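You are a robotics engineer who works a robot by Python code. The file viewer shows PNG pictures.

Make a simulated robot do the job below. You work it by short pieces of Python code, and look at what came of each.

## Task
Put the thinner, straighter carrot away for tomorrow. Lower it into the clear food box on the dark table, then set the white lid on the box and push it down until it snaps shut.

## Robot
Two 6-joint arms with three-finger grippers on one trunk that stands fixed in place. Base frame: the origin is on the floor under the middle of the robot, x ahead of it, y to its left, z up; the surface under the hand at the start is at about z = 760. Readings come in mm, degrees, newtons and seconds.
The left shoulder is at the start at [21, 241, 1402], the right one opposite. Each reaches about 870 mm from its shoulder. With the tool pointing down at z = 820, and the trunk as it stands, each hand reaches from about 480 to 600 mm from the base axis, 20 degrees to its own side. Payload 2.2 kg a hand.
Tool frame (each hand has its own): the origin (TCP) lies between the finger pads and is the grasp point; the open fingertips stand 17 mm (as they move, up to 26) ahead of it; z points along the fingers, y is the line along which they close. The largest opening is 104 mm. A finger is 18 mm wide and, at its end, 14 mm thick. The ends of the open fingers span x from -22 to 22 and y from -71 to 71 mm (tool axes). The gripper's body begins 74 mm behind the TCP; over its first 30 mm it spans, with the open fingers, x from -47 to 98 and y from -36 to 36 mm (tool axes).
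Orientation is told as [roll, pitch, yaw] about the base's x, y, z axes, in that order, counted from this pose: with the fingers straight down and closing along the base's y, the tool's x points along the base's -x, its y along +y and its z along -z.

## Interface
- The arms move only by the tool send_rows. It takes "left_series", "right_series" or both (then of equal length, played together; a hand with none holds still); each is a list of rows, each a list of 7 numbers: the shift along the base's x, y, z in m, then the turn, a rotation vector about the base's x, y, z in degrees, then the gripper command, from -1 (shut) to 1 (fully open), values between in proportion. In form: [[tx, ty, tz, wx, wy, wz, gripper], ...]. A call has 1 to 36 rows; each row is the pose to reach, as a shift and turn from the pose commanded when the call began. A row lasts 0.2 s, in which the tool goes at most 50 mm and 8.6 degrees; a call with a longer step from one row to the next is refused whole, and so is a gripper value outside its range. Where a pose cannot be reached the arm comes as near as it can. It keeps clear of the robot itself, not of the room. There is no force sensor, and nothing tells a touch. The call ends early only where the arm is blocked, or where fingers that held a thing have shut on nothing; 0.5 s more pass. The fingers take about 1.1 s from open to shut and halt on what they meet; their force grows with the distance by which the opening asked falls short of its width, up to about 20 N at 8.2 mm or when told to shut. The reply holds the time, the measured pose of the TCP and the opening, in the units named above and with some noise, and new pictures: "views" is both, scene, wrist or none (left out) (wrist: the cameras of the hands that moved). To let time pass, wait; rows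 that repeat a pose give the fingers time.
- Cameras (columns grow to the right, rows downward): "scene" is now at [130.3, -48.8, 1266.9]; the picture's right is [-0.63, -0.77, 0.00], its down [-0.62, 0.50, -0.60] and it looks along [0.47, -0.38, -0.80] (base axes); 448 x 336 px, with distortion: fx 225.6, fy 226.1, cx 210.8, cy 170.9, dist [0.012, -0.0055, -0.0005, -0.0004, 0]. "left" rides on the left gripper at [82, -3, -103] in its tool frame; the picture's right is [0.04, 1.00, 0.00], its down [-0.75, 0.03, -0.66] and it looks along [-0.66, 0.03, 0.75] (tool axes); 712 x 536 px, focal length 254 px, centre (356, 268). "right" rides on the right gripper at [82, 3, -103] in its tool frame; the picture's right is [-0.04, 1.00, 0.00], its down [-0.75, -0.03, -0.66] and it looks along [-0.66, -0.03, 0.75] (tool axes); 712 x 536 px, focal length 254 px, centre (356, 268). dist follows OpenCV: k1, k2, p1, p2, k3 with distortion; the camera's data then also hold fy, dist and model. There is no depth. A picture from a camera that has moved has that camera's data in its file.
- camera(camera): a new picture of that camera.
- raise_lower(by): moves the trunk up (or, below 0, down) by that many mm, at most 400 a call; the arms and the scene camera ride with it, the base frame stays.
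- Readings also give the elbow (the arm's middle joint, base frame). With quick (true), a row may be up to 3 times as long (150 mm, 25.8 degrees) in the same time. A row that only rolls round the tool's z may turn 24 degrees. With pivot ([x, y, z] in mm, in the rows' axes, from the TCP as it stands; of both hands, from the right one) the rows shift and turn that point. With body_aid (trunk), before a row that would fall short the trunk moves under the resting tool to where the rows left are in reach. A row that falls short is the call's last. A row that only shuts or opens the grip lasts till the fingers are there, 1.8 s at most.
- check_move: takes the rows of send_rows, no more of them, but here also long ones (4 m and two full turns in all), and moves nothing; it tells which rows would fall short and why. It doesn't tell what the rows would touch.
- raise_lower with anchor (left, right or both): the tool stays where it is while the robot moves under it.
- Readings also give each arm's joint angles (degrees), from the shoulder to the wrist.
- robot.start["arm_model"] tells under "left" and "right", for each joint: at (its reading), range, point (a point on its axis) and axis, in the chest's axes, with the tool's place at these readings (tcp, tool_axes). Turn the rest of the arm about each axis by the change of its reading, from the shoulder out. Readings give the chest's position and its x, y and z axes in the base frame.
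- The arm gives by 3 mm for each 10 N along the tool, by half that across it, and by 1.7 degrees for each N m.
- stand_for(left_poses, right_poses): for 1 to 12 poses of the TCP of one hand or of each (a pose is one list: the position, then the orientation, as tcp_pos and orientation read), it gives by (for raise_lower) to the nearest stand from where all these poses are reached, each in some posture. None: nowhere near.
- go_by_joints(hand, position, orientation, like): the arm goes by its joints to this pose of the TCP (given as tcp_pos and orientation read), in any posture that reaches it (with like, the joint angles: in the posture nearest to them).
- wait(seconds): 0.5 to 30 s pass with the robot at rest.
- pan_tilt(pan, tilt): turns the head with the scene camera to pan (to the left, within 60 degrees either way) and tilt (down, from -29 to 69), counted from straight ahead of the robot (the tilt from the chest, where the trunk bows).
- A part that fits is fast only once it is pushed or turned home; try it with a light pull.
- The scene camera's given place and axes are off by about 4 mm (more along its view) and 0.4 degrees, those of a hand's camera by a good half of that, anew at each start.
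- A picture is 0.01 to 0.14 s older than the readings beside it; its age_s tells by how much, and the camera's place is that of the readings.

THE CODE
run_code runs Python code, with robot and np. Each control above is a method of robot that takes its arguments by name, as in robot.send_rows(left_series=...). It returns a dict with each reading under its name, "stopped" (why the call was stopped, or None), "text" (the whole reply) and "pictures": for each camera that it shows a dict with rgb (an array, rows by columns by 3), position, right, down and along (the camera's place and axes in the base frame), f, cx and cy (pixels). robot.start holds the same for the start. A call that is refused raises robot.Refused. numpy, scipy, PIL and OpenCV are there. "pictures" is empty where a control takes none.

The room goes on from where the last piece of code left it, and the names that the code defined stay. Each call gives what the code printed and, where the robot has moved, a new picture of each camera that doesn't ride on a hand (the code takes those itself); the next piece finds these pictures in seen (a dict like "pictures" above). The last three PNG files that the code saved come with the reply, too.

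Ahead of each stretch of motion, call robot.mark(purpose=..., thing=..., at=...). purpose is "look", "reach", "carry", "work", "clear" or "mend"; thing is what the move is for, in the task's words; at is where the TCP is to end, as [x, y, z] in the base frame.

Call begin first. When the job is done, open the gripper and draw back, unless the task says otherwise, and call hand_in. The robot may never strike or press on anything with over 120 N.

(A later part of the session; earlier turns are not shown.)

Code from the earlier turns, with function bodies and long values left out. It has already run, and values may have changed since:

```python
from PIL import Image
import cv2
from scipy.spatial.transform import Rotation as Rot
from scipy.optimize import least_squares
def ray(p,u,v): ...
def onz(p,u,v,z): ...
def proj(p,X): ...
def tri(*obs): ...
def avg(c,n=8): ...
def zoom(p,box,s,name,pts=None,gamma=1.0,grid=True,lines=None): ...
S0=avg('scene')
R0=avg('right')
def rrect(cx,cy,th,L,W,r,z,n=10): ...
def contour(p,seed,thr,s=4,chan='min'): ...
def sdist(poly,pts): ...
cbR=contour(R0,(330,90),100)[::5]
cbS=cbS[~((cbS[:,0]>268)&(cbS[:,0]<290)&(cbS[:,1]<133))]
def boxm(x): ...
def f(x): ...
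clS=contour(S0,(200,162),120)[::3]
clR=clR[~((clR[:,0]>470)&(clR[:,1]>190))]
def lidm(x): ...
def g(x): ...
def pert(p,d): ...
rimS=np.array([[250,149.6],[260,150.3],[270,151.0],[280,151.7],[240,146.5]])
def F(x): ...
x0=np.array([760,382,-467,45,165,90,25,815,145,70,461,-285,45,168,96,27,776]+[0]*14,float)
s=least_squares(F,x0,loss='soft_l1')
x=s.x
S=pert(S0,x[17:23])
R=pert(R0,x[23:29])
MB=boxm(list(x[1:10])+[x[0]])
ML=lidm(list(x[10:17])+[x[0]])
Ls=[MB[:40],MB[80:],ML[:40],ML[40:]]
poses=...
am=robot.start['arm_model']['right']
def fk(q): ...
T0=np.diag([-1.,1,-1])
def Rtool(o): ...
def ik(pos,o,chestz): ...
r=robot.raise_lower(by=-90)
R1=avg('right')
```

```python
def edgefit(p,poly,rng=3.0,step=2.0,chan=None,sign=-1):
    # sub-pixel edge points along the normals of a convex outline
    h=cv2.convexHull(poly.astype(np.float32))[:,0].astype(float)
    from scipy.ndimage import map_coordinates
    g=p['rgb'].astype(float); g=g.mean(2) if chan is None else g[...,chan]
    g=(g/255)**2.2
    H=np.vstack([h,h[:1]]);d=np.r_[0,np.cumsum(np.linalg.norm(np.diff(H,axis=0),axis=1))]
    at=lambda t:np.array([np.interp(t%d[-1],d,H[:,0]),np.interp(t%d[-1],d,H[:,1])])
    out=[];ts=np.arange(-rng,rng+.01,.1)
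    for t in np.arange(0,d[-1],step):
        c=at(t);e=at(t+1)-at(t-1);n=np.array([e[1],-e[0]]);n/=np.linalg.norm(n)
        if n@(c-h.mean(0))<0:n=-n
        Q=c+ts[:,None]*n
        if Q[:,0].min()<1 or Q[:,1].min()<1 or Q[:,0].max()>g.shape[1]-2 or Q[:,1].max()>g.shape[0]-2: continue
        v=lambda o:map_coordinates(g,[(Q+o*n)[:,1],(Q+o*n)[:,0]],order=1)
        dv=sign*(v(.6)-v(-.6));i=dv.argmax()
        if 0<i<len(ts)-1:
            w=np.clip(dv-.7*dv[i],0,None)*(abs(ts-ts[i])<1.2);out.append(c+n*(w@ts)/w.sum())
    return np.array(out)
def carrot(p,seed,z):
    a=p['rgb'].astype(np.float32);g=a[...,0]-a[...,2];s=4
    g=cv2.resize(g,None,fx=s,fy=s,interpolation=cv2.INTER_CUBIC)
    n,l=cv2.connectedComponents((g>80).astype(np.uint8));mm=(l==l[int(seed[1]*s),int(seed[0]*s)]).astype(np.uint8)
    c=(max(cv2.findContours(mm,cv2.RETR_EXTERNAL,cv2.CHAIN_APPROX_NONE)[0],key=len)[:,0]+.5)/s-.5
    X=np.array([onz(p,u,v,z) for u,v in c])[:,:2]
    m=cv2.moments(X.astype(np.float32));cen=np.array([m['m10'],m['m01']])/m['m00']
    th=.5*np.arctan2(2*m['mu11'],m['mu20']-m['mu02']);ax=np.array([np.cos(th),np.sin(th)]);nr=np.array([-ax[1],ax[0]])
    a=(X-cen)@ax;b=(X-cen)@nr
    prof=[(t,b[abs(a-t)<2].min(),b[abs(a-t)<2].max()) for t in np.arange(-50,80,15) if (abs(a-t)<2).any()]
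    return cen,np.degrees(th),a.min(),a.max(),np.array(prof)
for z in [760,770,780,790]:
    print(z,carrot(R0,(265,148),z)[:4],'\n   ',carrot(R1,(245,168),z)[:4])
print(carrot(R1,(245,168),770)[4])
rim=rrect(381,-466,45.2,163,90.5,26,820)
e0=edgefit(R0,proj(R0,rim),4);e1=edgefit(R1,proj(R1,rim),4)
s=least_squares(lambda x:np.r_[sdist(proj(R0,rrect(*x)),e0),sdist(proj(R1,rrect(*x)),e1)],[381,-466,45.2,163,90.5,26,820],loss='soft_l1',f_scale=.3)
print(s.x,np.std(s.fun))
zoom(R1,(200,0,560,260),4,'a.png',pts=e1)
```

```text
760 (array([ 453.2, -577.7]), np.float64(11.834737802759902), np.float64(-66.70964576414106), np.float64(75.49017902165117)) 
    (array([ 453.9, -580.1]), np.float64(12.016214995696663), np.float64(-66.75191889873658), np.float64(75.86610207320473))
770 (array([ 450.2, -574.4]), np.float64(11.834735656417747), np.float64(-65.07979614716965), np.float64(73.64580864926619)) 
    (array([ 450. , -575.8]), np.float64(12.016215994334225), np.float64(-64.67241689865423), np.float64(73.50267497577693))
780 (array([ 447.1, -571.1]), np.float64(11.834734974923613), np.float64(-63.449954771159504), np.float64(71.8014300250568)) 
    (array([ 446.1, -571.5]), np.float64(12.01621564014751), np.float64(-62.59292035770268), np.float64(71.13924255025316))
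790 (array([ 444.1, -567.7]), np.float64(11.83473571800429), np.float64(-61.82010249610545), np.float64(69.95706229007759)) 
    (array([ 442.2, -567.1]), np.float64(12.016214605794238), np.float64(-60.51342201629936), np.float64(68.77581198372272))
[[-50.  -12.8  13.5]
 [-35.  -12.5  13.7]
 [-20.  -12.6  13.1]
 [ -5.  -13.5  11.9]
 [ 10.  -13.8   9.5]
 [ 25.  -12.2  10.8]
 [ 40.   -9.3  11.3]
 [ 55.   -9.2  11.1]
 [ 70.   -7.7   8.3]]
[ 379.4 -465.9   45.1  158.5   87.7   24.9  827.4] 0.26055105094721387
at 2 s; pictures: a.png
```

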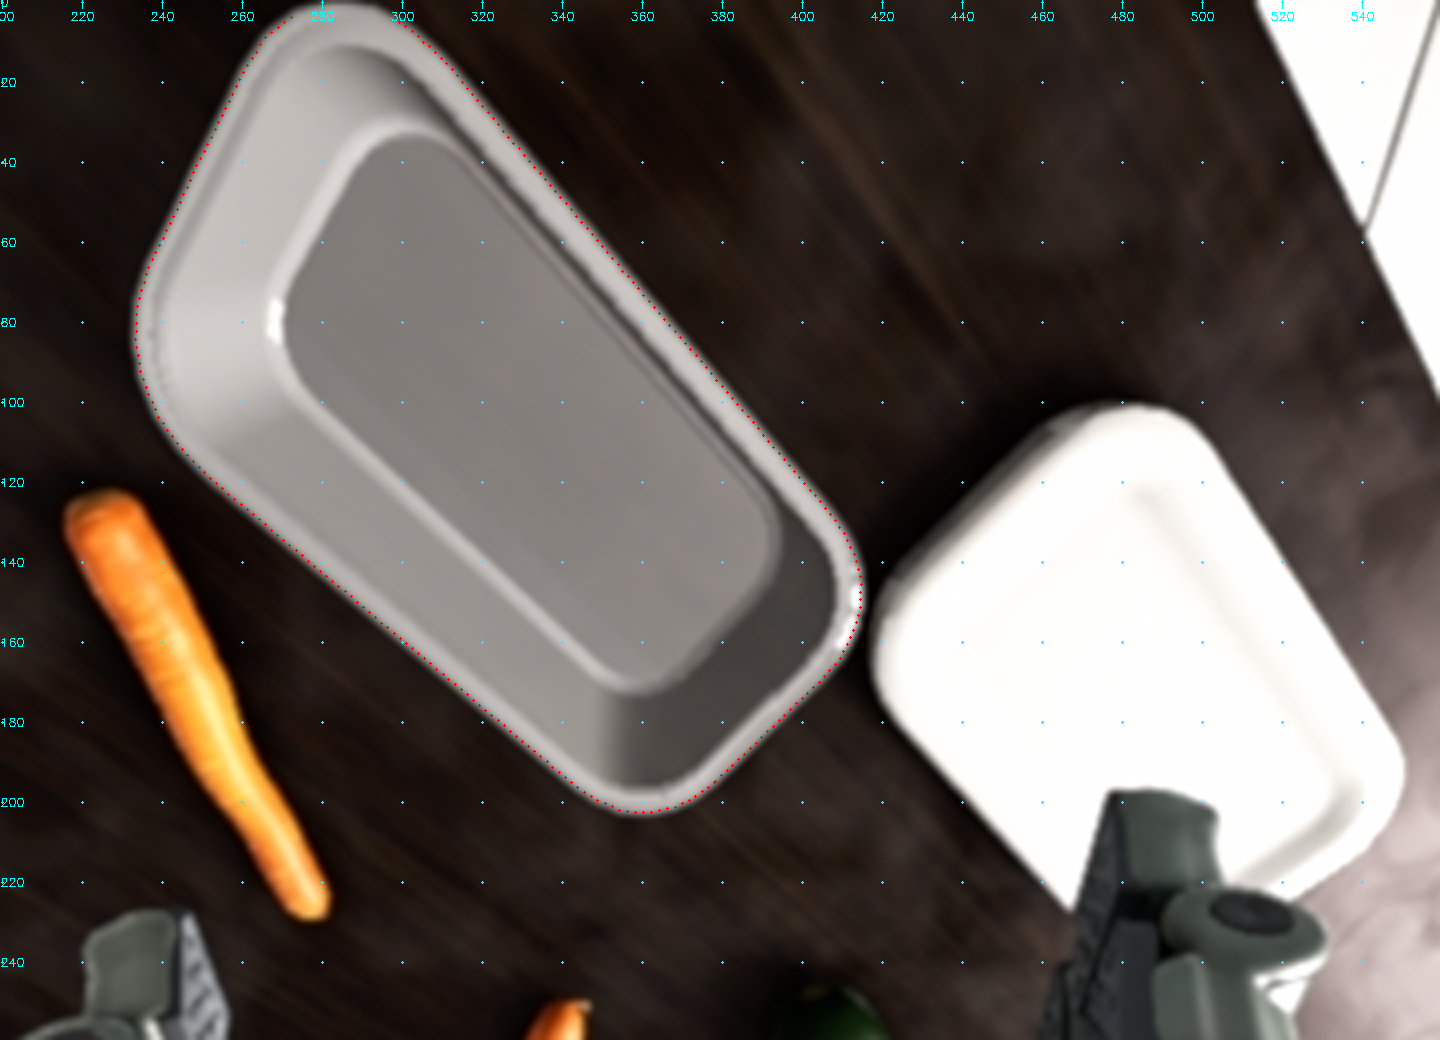

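```python
cur=dict(pos=np.array([411.0,-443.3,975.6]),R=Rot.identity(),w=104.)
G=lambda w:float(np.clip(w/52.-1,-1,1))
def mkrows(way,ori=None,w=None,v=30.,n=None,wspan=(0,1),ospan=(0,1),bez=False):
    pts=np.vstack([cur['pos']]+[np.array(p,float) for p in way])
    if bez:
        from math import comb
        m=len(pts)-1;t=np.linspace(0,1,200)[:,None]
        pts=sum(comb(m,i)*t**i*(1-t)**(m-i)*pts[i] for i in range(m+1))
    d=np.r_[0,np.cumsum(np.linalg.norm(np.diff(pts,axis=0),axis=1))]
    Rn=cur['R'] if ori is None else Rot.from_euler('xyz',ori,degrees=True)
    rv=np.degrees((Rn*cur['R'].inv()).as_rotvec());w=cur['w'] if w is None else w
    if n is None:n=int(max(2,np.ceil(d[-1]/v),np.ceil(np.linalg.norm(rv)/5.8/(ospan[1]-ospan[0]))))
    rows=[]
    for i in range(1,n+1):
        t=i/n;s=.3*t+.7*(3*t*t-2*t**3)
        p=np.array([np.interp(s*d[-1],d,pts[:,k]) for k in range(3)])
        so=np.clip((s-ospan[0])/(ospan[1]-ospan[0]),0,1);sw=np.clip((t-wspan[0])/(wspan[1]-wspan[0]),0,1)
        rows.append([*((p-cur['pos'])/1000),*(rv*so),G(cur['w']+(w-cur['w'])*sw)])
    return [[float(a) for a in r] for r in rows],dict(pos=pts[-1].copy(),R=Rn,w=w)
def show(r):
    print('t',r['t'],'stopped',r['stopped'],'tcp',r['right_tcp_pos'],r['right_orientation'],'w',r['right_grip_width'],'cmd',cur['pos'])
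def go(*a,**k):
    rows,new=mkrows(*a,**k)
    r=robot.send_rows(right_series=rows);cur.update(new);show(r)
    if r['stopped']:print(r['text'])
    return r
def grip(w,n=1):
    r=robot.send_rows(right_series=[[0,0,0,0,0,0,G(w)]]*n);cur['w']=w;show(r);return r
rows,_=mkrows([[449,-572.5,872]],[0,0,12],52,v=25)
print(robot.check_move(right_series=rows)['text'])
robot.mark(purpose='reach',thing='the thinner, straighter carrot',at=[449,-573,790])
r=go([[449,-572.5,872]],[0,0,12],52,v=25)
R2=avg('right');S2=avg('scene')
Image.fromarray(R2['rgb']).save('a.png')
```

```text
every row is in reach
t 3.6 stopped None tcp [448.2, -571.9, 871.6] [0.2, 0.3, 12.1] w 51.8 cmd [ 449.  -572.5  872. ]
at 4 s; pictures: scene, a.png
```

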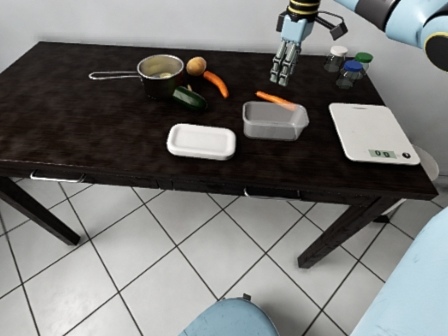

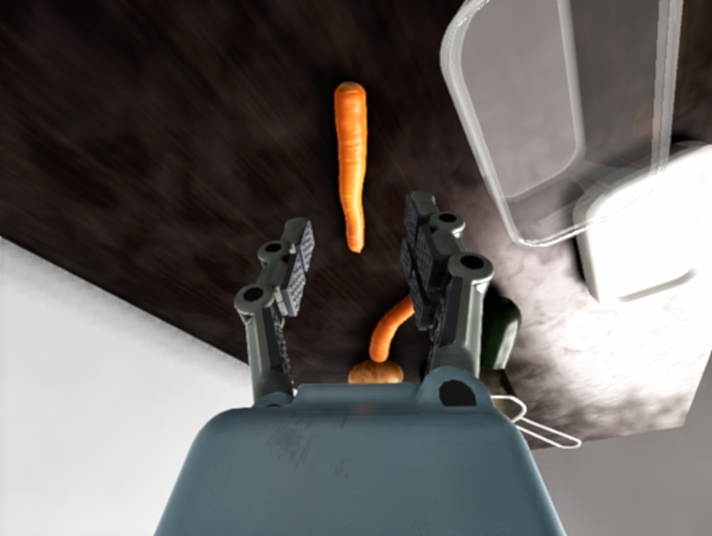

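```python
for z in [768,772,776,780]:
    print(z)
    for p,sd in [(R0,(265,148)),(R1,(245,168)),(R2,(351,150))]:
        c=carrot(p,sd,z);print('   ',c[0],np.array(c[1:4]),c[3]-c[2])
print(carrot(R2,(351,150),774)[4])
print(tri((R0,290,201),(R1,278,229),(R2,356,252)))
print(tri((R0,337,281),(R1,334,315),(R2,379,361)))
rim=rrect(379.4,-465.9,45.1,158.5,87.7,24.9,827.4)
zoom(R2,(420,0,712,310),4,'a.png',lines=[proj(R2,rim)])
zoom(R2,(250,60,470,340),4,'b.png')
zoom(S2,(155,70,320,170),8,'c.png',lines=[proj(S2,rim)])
```

```text
768
    [ 450.8 -575.1] [ 11.8 -65.4  74. ] 139.4204487937115
    [ 450.8 -576.7] [ 12.  -65.1  74. ] 139.06367755803626
    [ 448.7 -574.8] [ 11.2 -64.7  74.8] 139.51806118829114
772
    [ 449.6 -573.7] [ 11.8 -64.8  73.3] 138.03076079636529
    [ 449.2 -574.9] [ 12.  -64.3  73. ] 137.28650619075648
    [ 447.2 -575. ] [ 11.2 -63.5  73.4] 136.83114618420092
776
    [ 448.3 -572.4] [ 11.8 -64.1  72.5] 136.64107278624925
    [ 447.7 -573.2] [ 12.  -63.4  72.1] 135.50933445690617
    [ 445.6 -575.2] [ 11.2 -62.2  71.9] 134.14423148935055
780
    [ 447.1 -571.1] [ 11.8 -63.4  71.8] 135.2513847962163
    [ 446.1 -571.5] [ 12.  -62.6  71.1] 133.73216290795585
    [ 444.  -575.4] [ 11.2 -61.   70.5] 131.4573162615041
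[[-50.  -10.8  11.3]
 [-35.  -10.6  11.8]
 [-20.  -10.5  11.3]
 [ -5.  -11.2  10.6]
 [ 10.  -11.8   7.9]
 [ 25.  -10.    8.4]
 [ 40.   -7.8   9.4]
 [ 55.   -7.9   8.9]
 [ 70.   -5.4   7.1]]
(array([ 519.9, -559.7,  771.5]), [np.float64(0.6163255492163947), np.float64(0.6358686738507124), np.float64(0.3905136065753655)])
(array([ 696.7, -495.4,  785.8]), [np.float64(1.132394670398602), np.float64(1.1595430362040033), np.float64(0.25692137699686807)])
at 4 s; pictures: a.png, b.png, c.png
```

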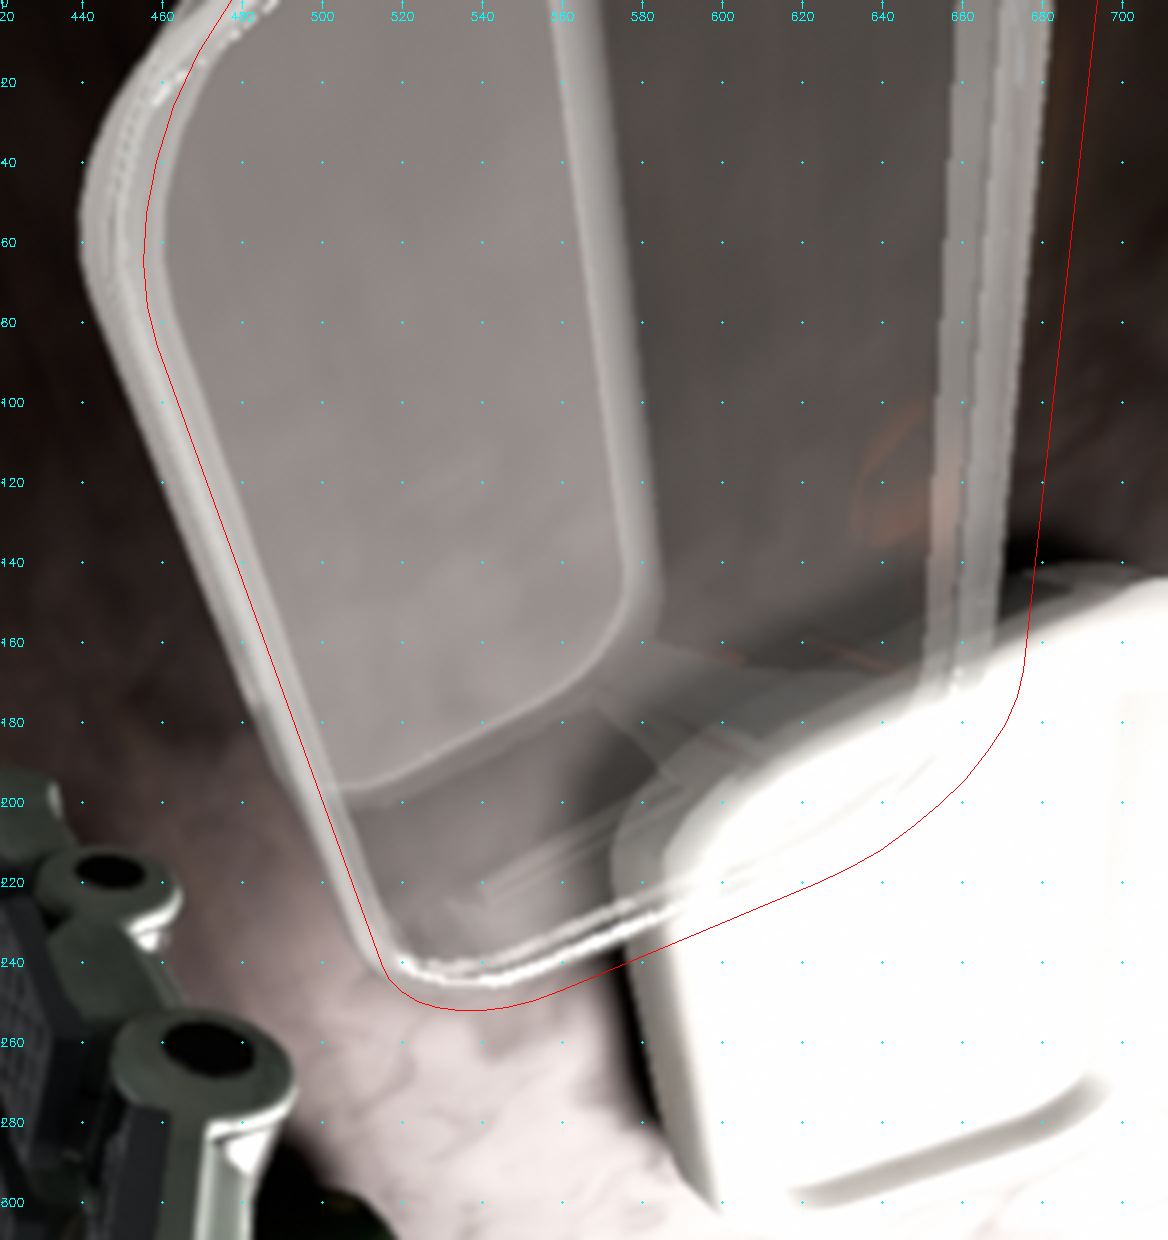

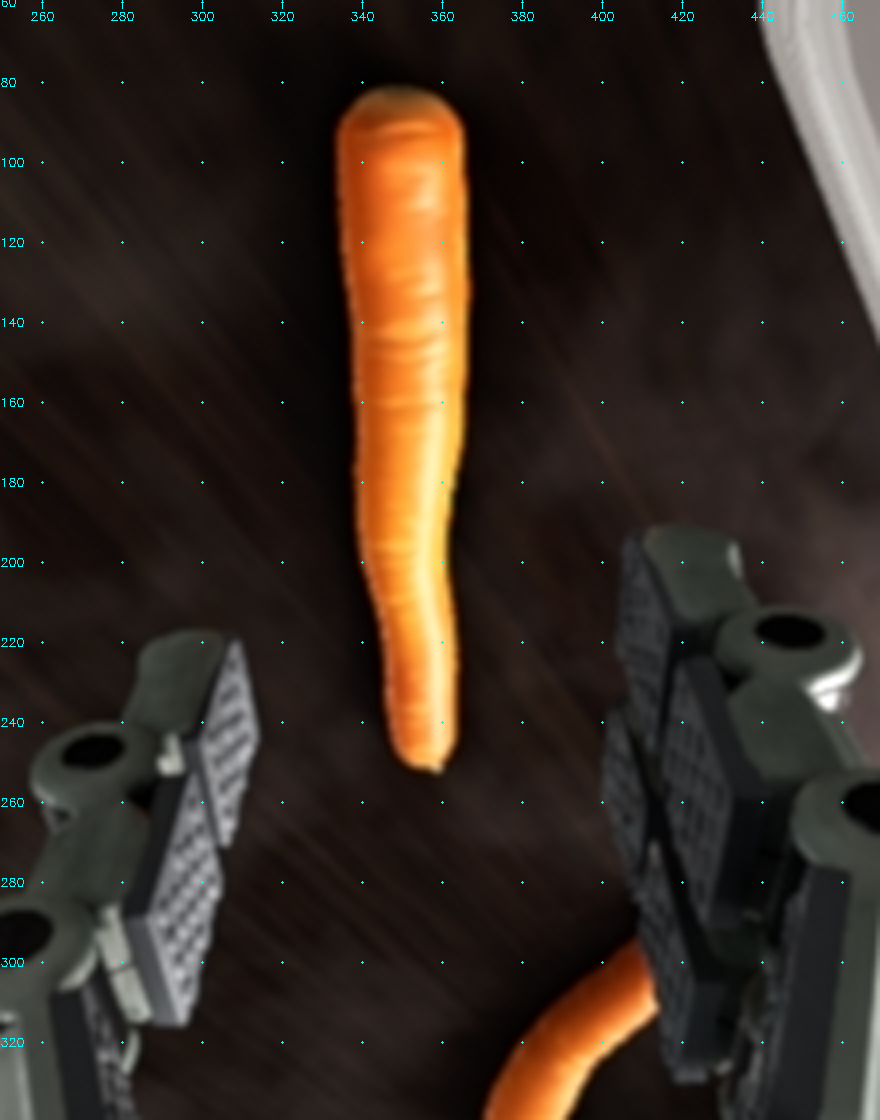

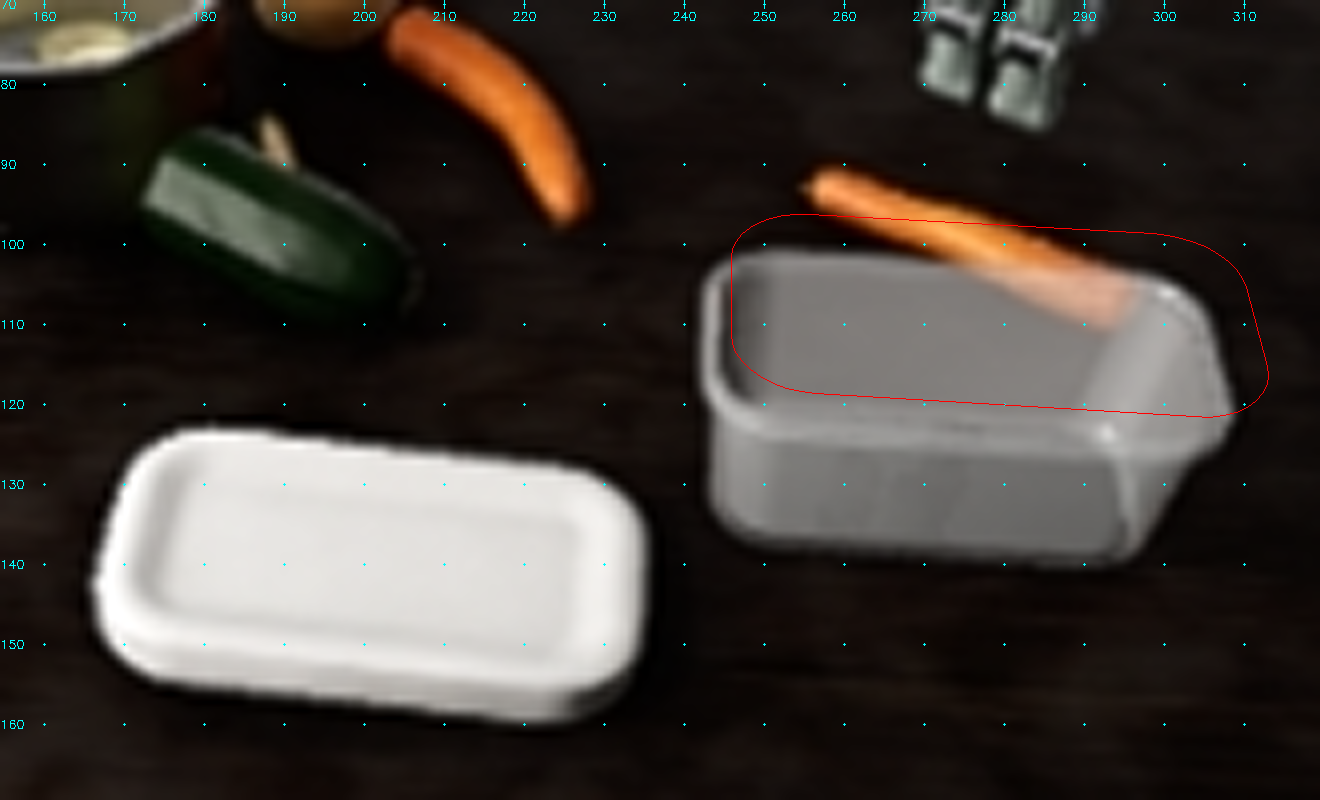

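```python
from scipy.ndimage import map_coordinates
def rect(p,c,th,z,hl=100,hw=65,s=5):
    a,b=np.meshgrid(np.arange(-hl,hl,1/s),np.arange(hw,-hw,-1/s))
    co,si=np.cos(np.radians(th)),np.sin(np.radians(th))
    X=np.stack([c[0]+co*a-si*b,c[1]+si*a+co*b,np.full(a.shape,z)],-1).reshape(-1,3)
    uv=proj(p,X).reshape(*a.shape,2).astype(np.float32)
    im=cv2.remap(p['rgb'],uv[...,0],uv[...,1],cv2.INTER_CUBIC)
    for i in range(-hl//10*10,hl,10):
        for j in range(-hw//10*10,hw,10):
            cv2.circle(im,(int((i+hl)*s),int((hw-j)*s)),2 if i%50==0 and j%50==0 else 1,(255,0,0) if i==0 or j==0 else (0,255,255),-1)
    return im
c=(381,-467)
Image.fromarray(np.vstack([np.hstack([rect(p,c,45.2,z,s=4) for z in (763,820)]) for p in (R0,R1,R2)])).save('a.png')
```

```text
at 4 s; pictures: a.png
```

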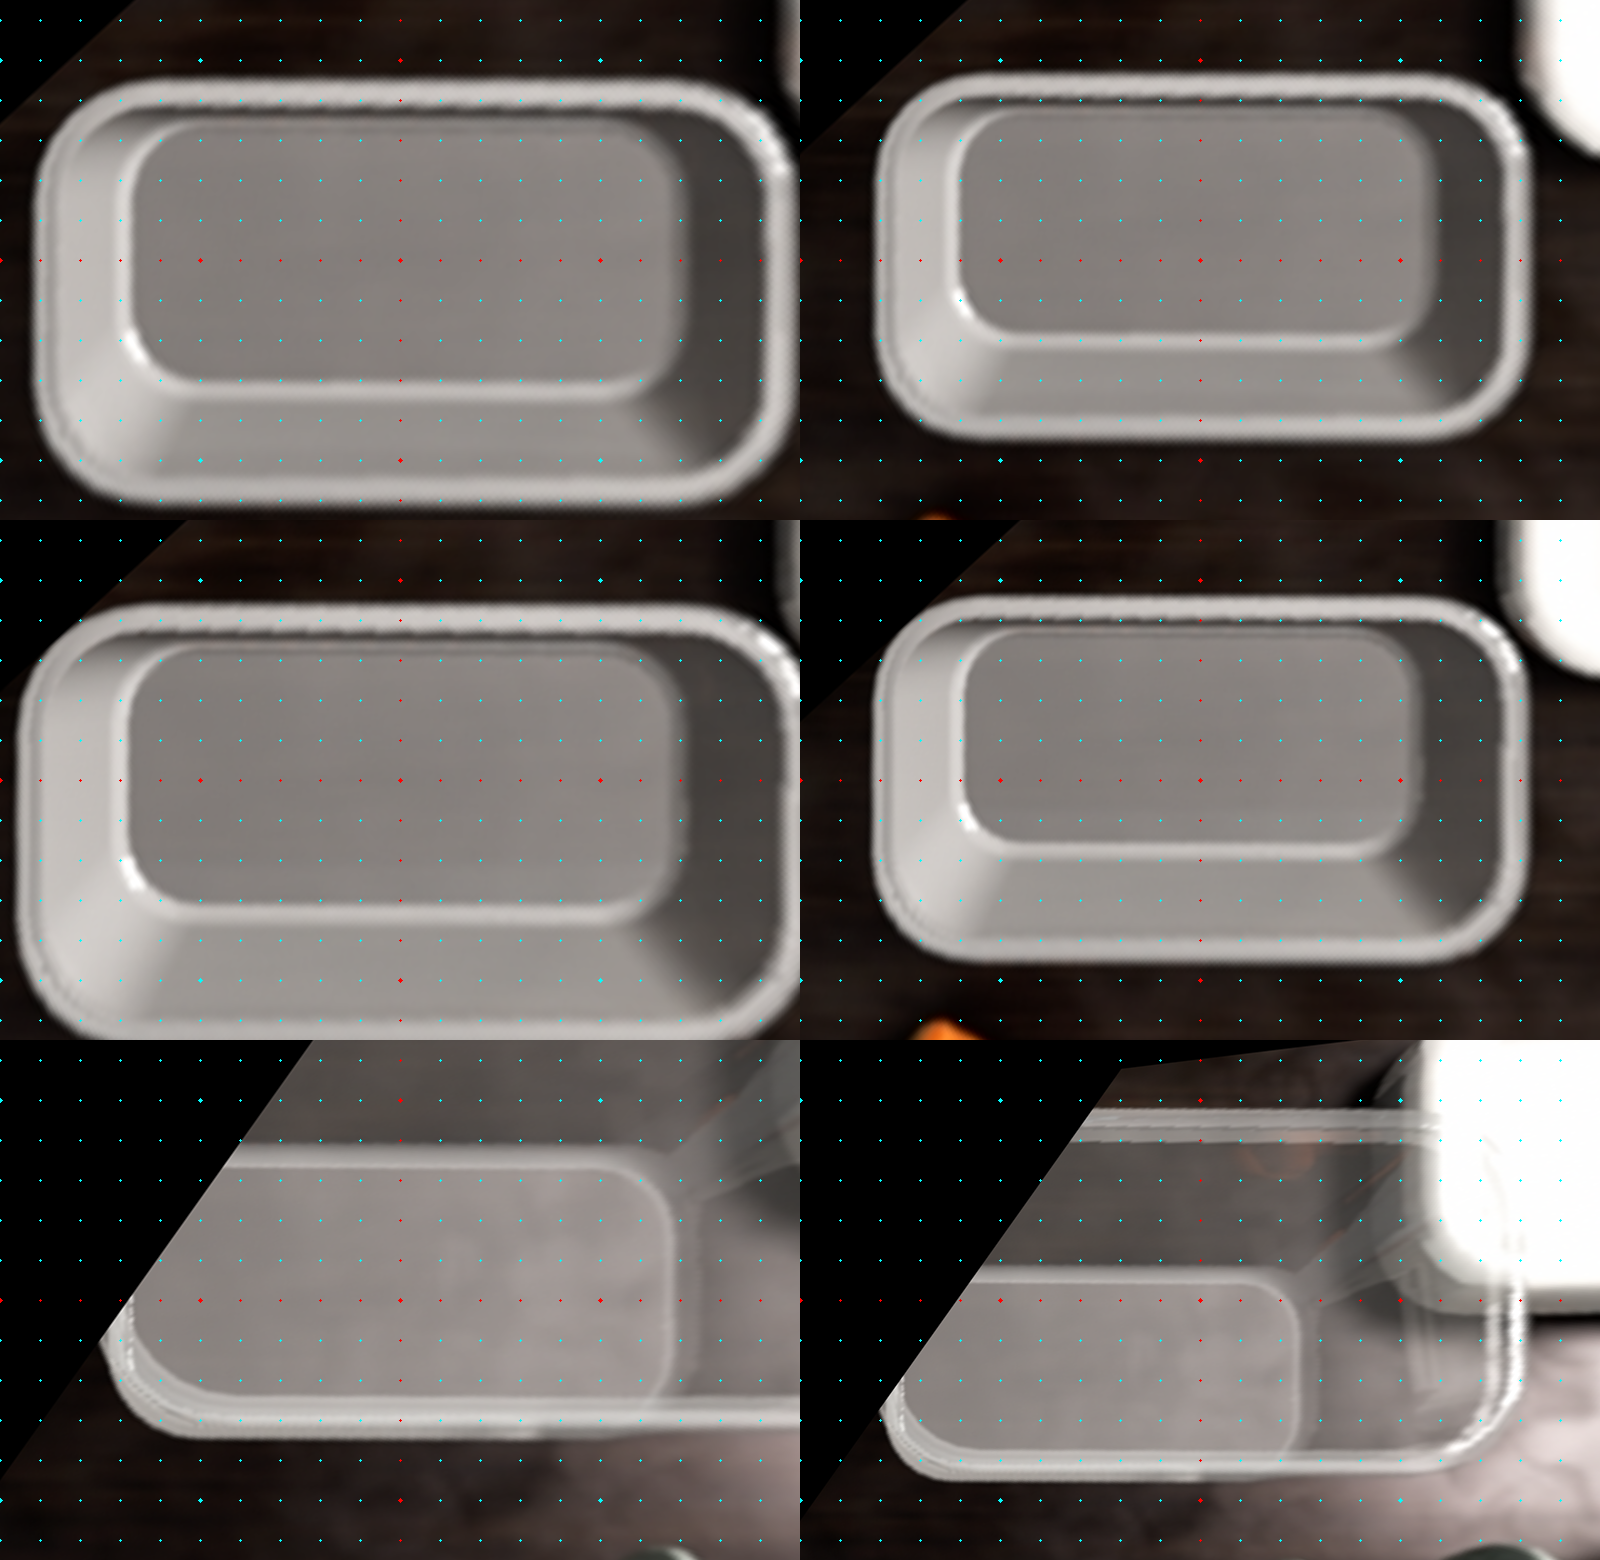

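```python
robot.mark(purpose='reach',thing='the thinner, straighter carrot',at=[437,-577,789])
r=go([[437.5,-577.3,789.3]],[0,0,9.5],42,v=15)
r=grip(13)
R3=avg('right');S3=avg('scene')
Image.fromarray(R3['rgb']).save('a.png')
zoom(S3,(220,50,340,150),8,'c.png')
```

```text
t 5.4 stopped None tcp [436.5, -576.7, 789.7] [0.0, 0.1, 9.7] w 40.5 cmd [ 437.5 -577.3  789.3]
t 6.6 stopped None tcp [437.2, -578.6, 789.4] [0.0, 0.2, 9.7] w 20.3 cmd [ 437.5 -577.3  789.3]
at 7 s; pictures: scene, a.png, c.png
```

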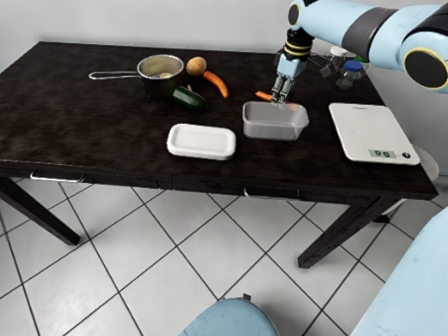

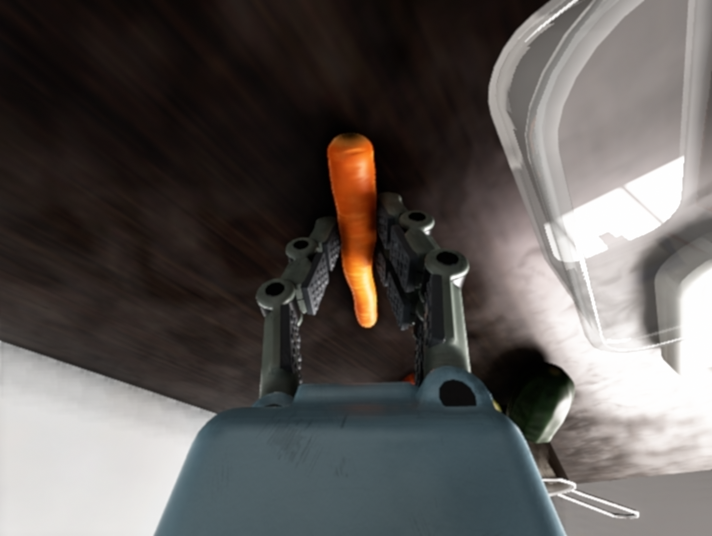

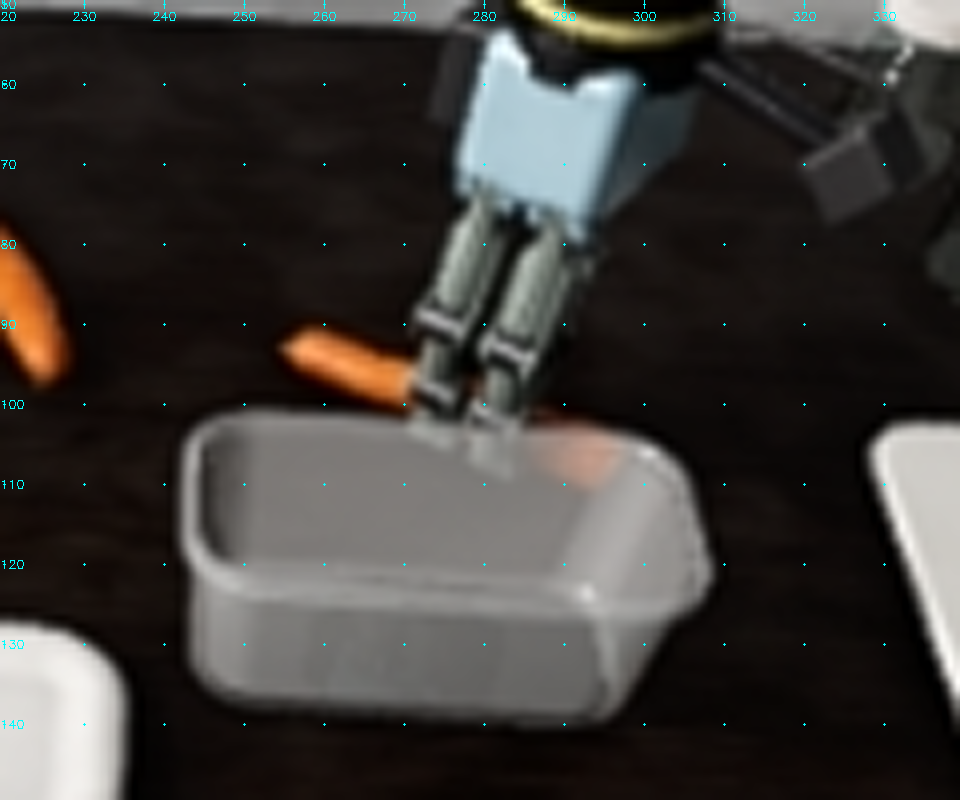

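```python
c3=carrot(R3,(355,180),771);print(c3)
ax=np.array([np.cos(np.radians(c3[1])),np.sin(np.radians(c3[1]))])
mid=c3[0]+ax*(c3[2]+c3[3])/2
def rot2(a):a=np.radians(a);return np.array([[np.cos(a),-np.sin(a)],[np.sin(a),np.cos(a)]])
off=rot2(-9.7)@(mid-np.array([437.2,-578.6]));print('mid in hand',off)
tgt=np.array([380.5,-466.3])-rot2(45.2)@np.array([16,0]);print(tgt)
robot.mark(purpose='carry',thing='the thinner, straighter carrot',at=[float(tgt[0]),float(tgt[1]),794])
p0=cur['pos']
way=[[p0[0],p0[1],880],[p0[0],p0[1],900],[*tgt,900],[*tgt,862]]
rows,_=mkrows(way,[0,0,45.2],v=18,bez=True,ospan=(.25,.92))
print(np.array(rows)*[1000,1000,1000,1,1,1,1])
r=go(way,[0,0,45.2],v=18,bez=True,ospan=(.25,.92))
R4=avg('right');S4=avg('scene')
zoom(R4,(156,0,556,360),3,'a.png')
Image.fromarray(np.vstack([rect(R4,c,45.2,z,s=6) for z in (763,820)])).save('b.png')
```

```text
(array([ 451.8, -574.2]), np.float64(12.585433652345445), np.float64(-66.6354837967777), np.float64(74.9982633017254), array([[-50. , -10.4,  12.2],
       [-35. , -10. ,  10.2],
       [-20. ,  -8.6,   7.2],
       [ -5. ,  -9.8,   7.1],
       [ 10. , -11.6,   7.6],
       [ 25. ,  -9.9,   8.7],
       [ 40. ,  -7.6,   9.5],
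       [ 55. ,  -7.7,   9.2],
       [ 70. ,  -5.9,   7.3]]))
mid in hand [19.3  2.1]
[ 369.2 -477.7]
[[ -0.    0.    8.    0.    0.    0.   -0.8]
 [ -0.1   0.1  21.1   0.    0.    0.   -0.8]
 [ -0.4   0.7  38.2   0.    0.    0.   -0.8]
 [ -2.    2.9  58.2   0.    0.    1.7  -0.8]
 [ -6.8   9.9  78.5   0.    0.    7.4  -0.8]
 [-16.7  24.4  93.2   0.    0.   13.3  -0.8]
 [-29.3  42.8  99.4   0.    0.   19.3  -0.8]
 [-41.8  61.   99.7   0.    0.   25.   -0.8]
 [-53.   77.4  96.1   0.    0.   30.1  -0.8]
 [-61.9  90.3  89.4   0.    0.   34.5  -0.8]
 [-67.1  98.   80.4   0.    0.   35.7  -0.8]
 [-68.3  99.6  72.7   0.    0.   35.7  -0.8]]
t 9.5 stopped None tcp [367.5, -478.3, 861.6] [-0.1, -0.3, 45.4] w 20.3 cmd [ 369.2 -477.7  862. ]
at 9 s; pictures: scene, a.png, b.png
```

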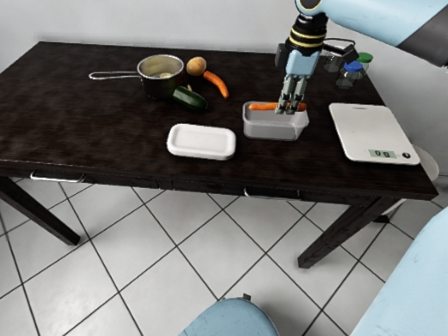

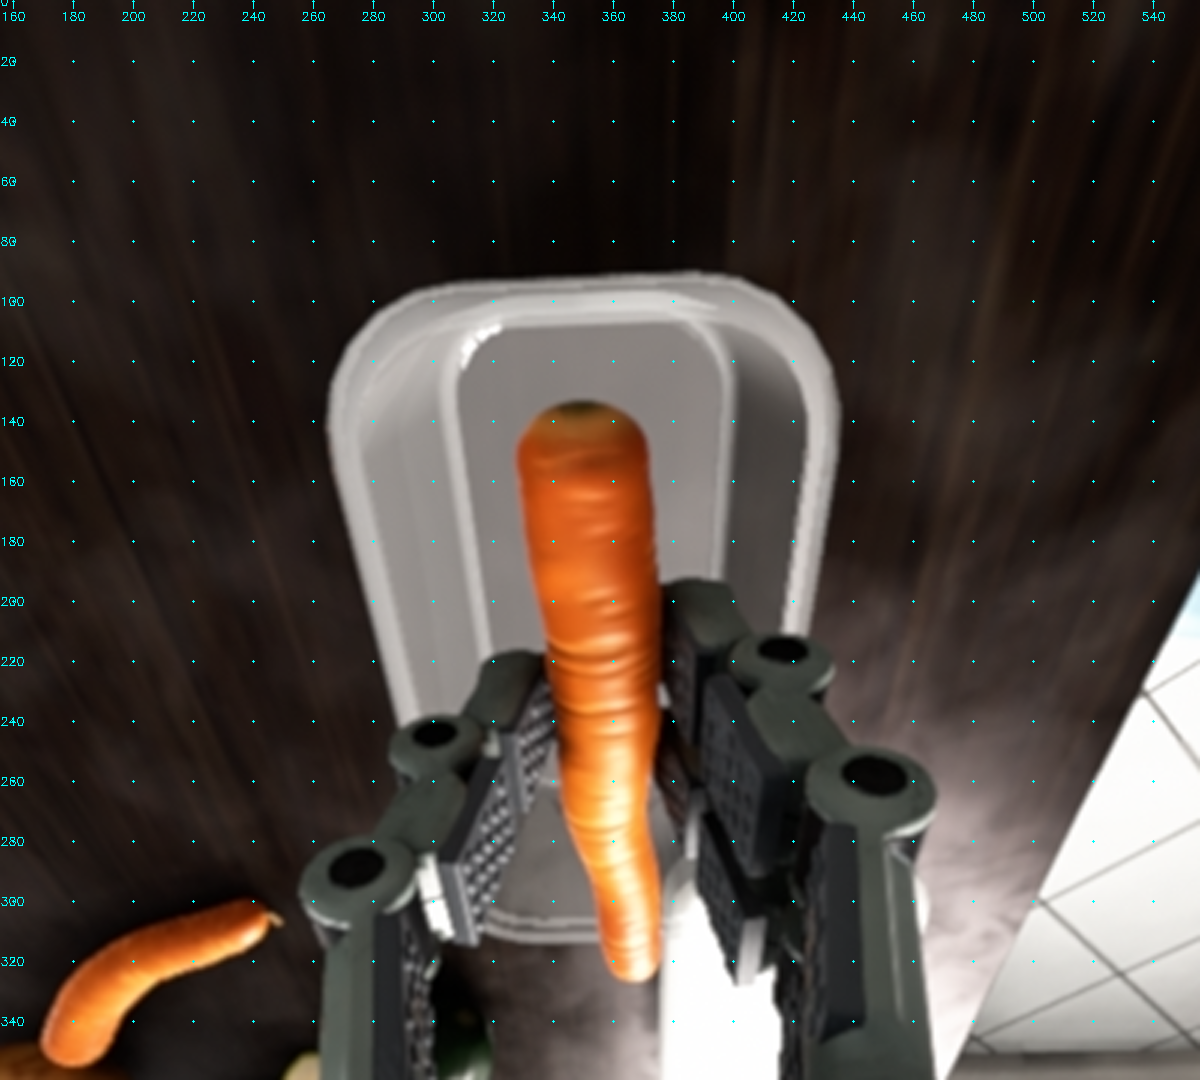

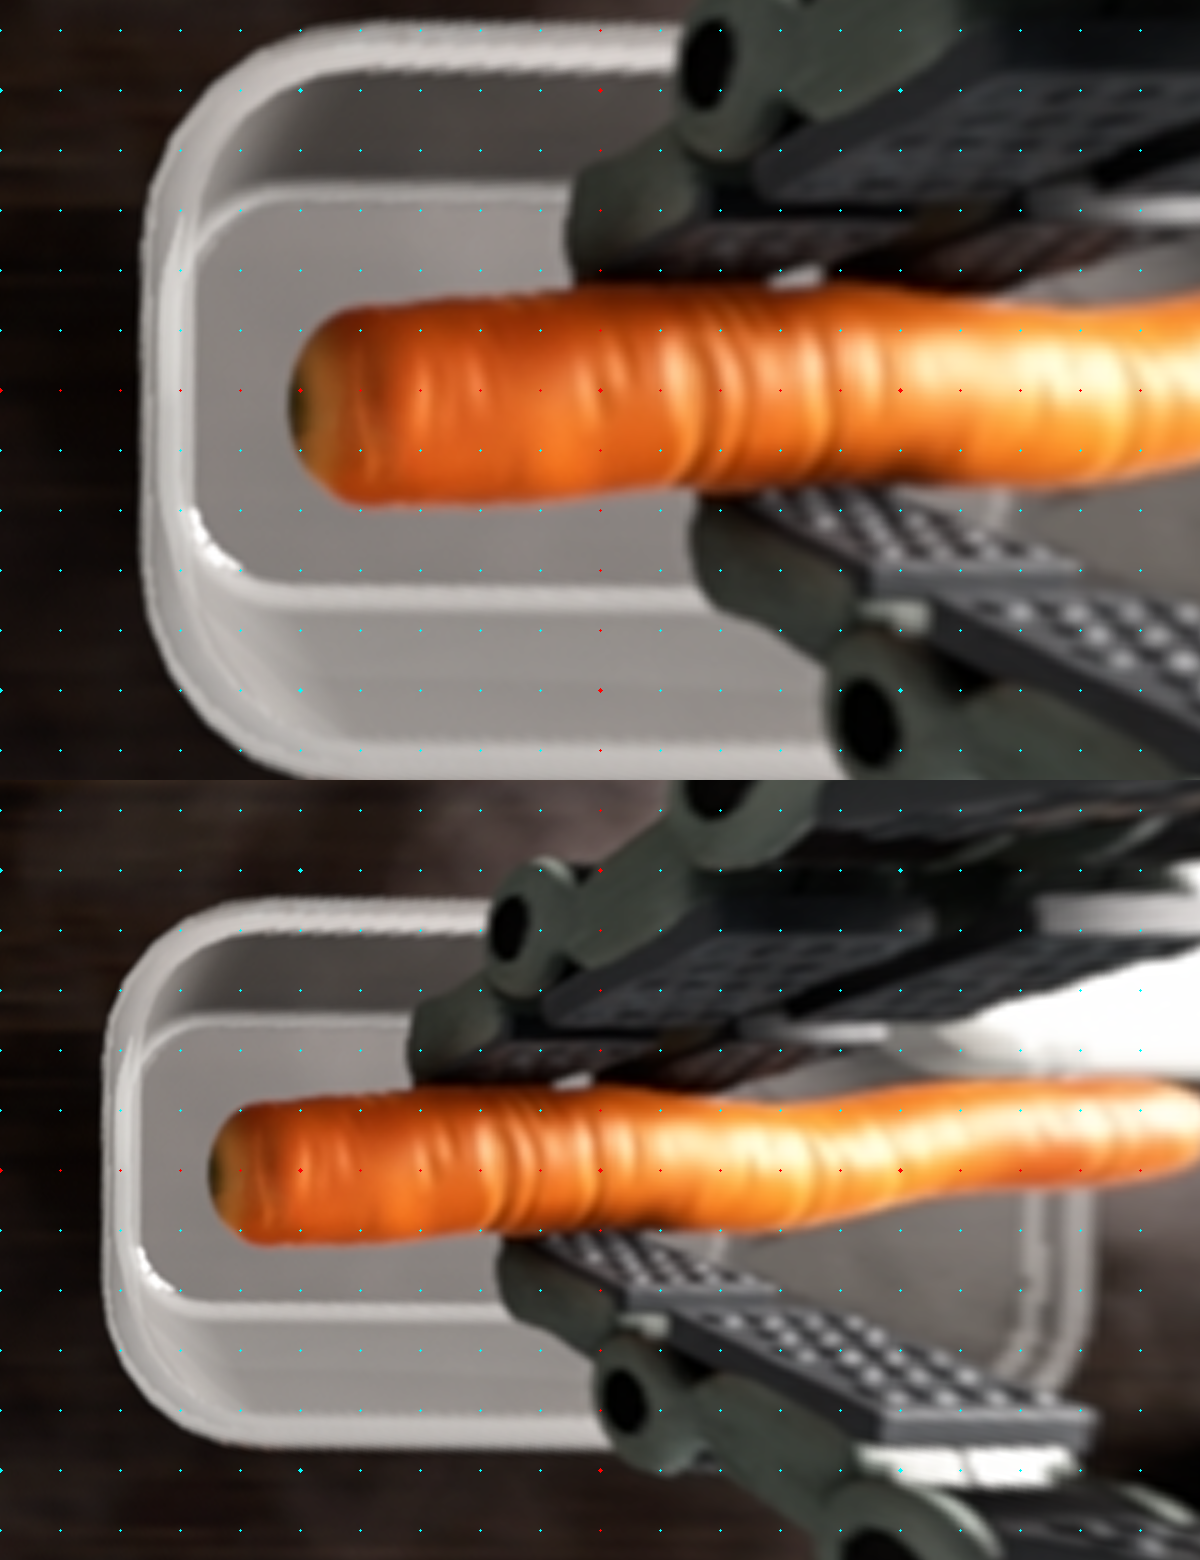

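```python
def avg(c,n=8):
    rs=[robot.camera(camera=c) for _ in range(n)];ps=[r['pictures'][c] for r in rs]
    p=dict(ps[0]); p['rgb']=np.mean([q['rgb'] for q in ps],0).astype(np.uint8)
    for k in ['position','right','down','along']: p[k]=np.mean([q[k] for q in ps],0)
    p['sd']=np.std([q['position'] for q in ps],0)
    if 'right_tcp_pos' in rs[0]:
        p['tcp']=np.mean([r['right_tcp_pos'] for r in rs],0);p['ori']=np.mean([r['right_orientation'] for r in rs],0);p['w']=np.mean([r['right_grip_width'] for r in rs])
    return p
R4=avg('right');print(R4['sd'],R4.get('tcp'),R4.get('ori'),R4['position'])
Ct=np.array([[-0.0381,0.9992,0],[-0.7541,-0.0292,-0.6561],[-0.6557,-0.0246,0.7546]])
def toolof(p):
    R=np.array([p['right'],p['down'],p['along']]).T@Ct
    return p['position']-R@np.array([82,3,-103.]),R
t,Rt=toolof(R4);print(t,Rot.from_matrix(Rt@T0).as_euler('xyz',degrees=True))
B=lambda X:rot2(-45.2)@(np.array(X)[:2]-np.array(c))
print('tcp in box',B(t),'butt',B(onz(R4,349,133.5,t[2]-18.5)),'tip',B(onz(R4,366,326,t[2]-18.5)))
for p in (R0,R1,R2,R3):print(toolof(p)[0])
```

```text
[0. 0. 0.] None None [ 307.6 -534.3  965.3]
[ 367.9 -478.1  862.6] [-0.1 -0.2 45.2]
tcp in box [-17.1   1.5] butt [-70.9   0.4] tip [67.8  6. ]
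[ 410.5 -443.6 1066.3]
[ 411.  -444.3  978. ]
[ 447.6 -572.   872.2]
[ 437.5 -577.9  792. ]
at 9 s; pictures: none, as the robot has not moved
```

```python
robot.mark(purpose='carry',thing='the thinner, straighter carrot',at=[371,-478,793])
r=go([[371.5,-478.4,845],[371.5,-478.4,792.5]],v=11)
R5=avg('right');S5=avg('scene');t,Rt=toolof(R5);print(t,B(t))
zoom(R5,(156,40,556,420),3,'a.png')
Image.fromarray(np.vstack([rect(R5,c,45.2,z,s=6) for z in (763,820)])).save('b.png')
zoom(S5,(220,60,340,160),8,'c.png')
```

```text
t 11.3 stopped None tcp [370.9, -479.0, 792.9] [-0.1, -0.3, 45.4] w 20.3 cmd [ 371.5 -478.4  792.5]
[ 371.6 -479.6  793.8] [-15.5  -2.2]
at 11 s; pictures: scene, a.png, b.png, c.png
```

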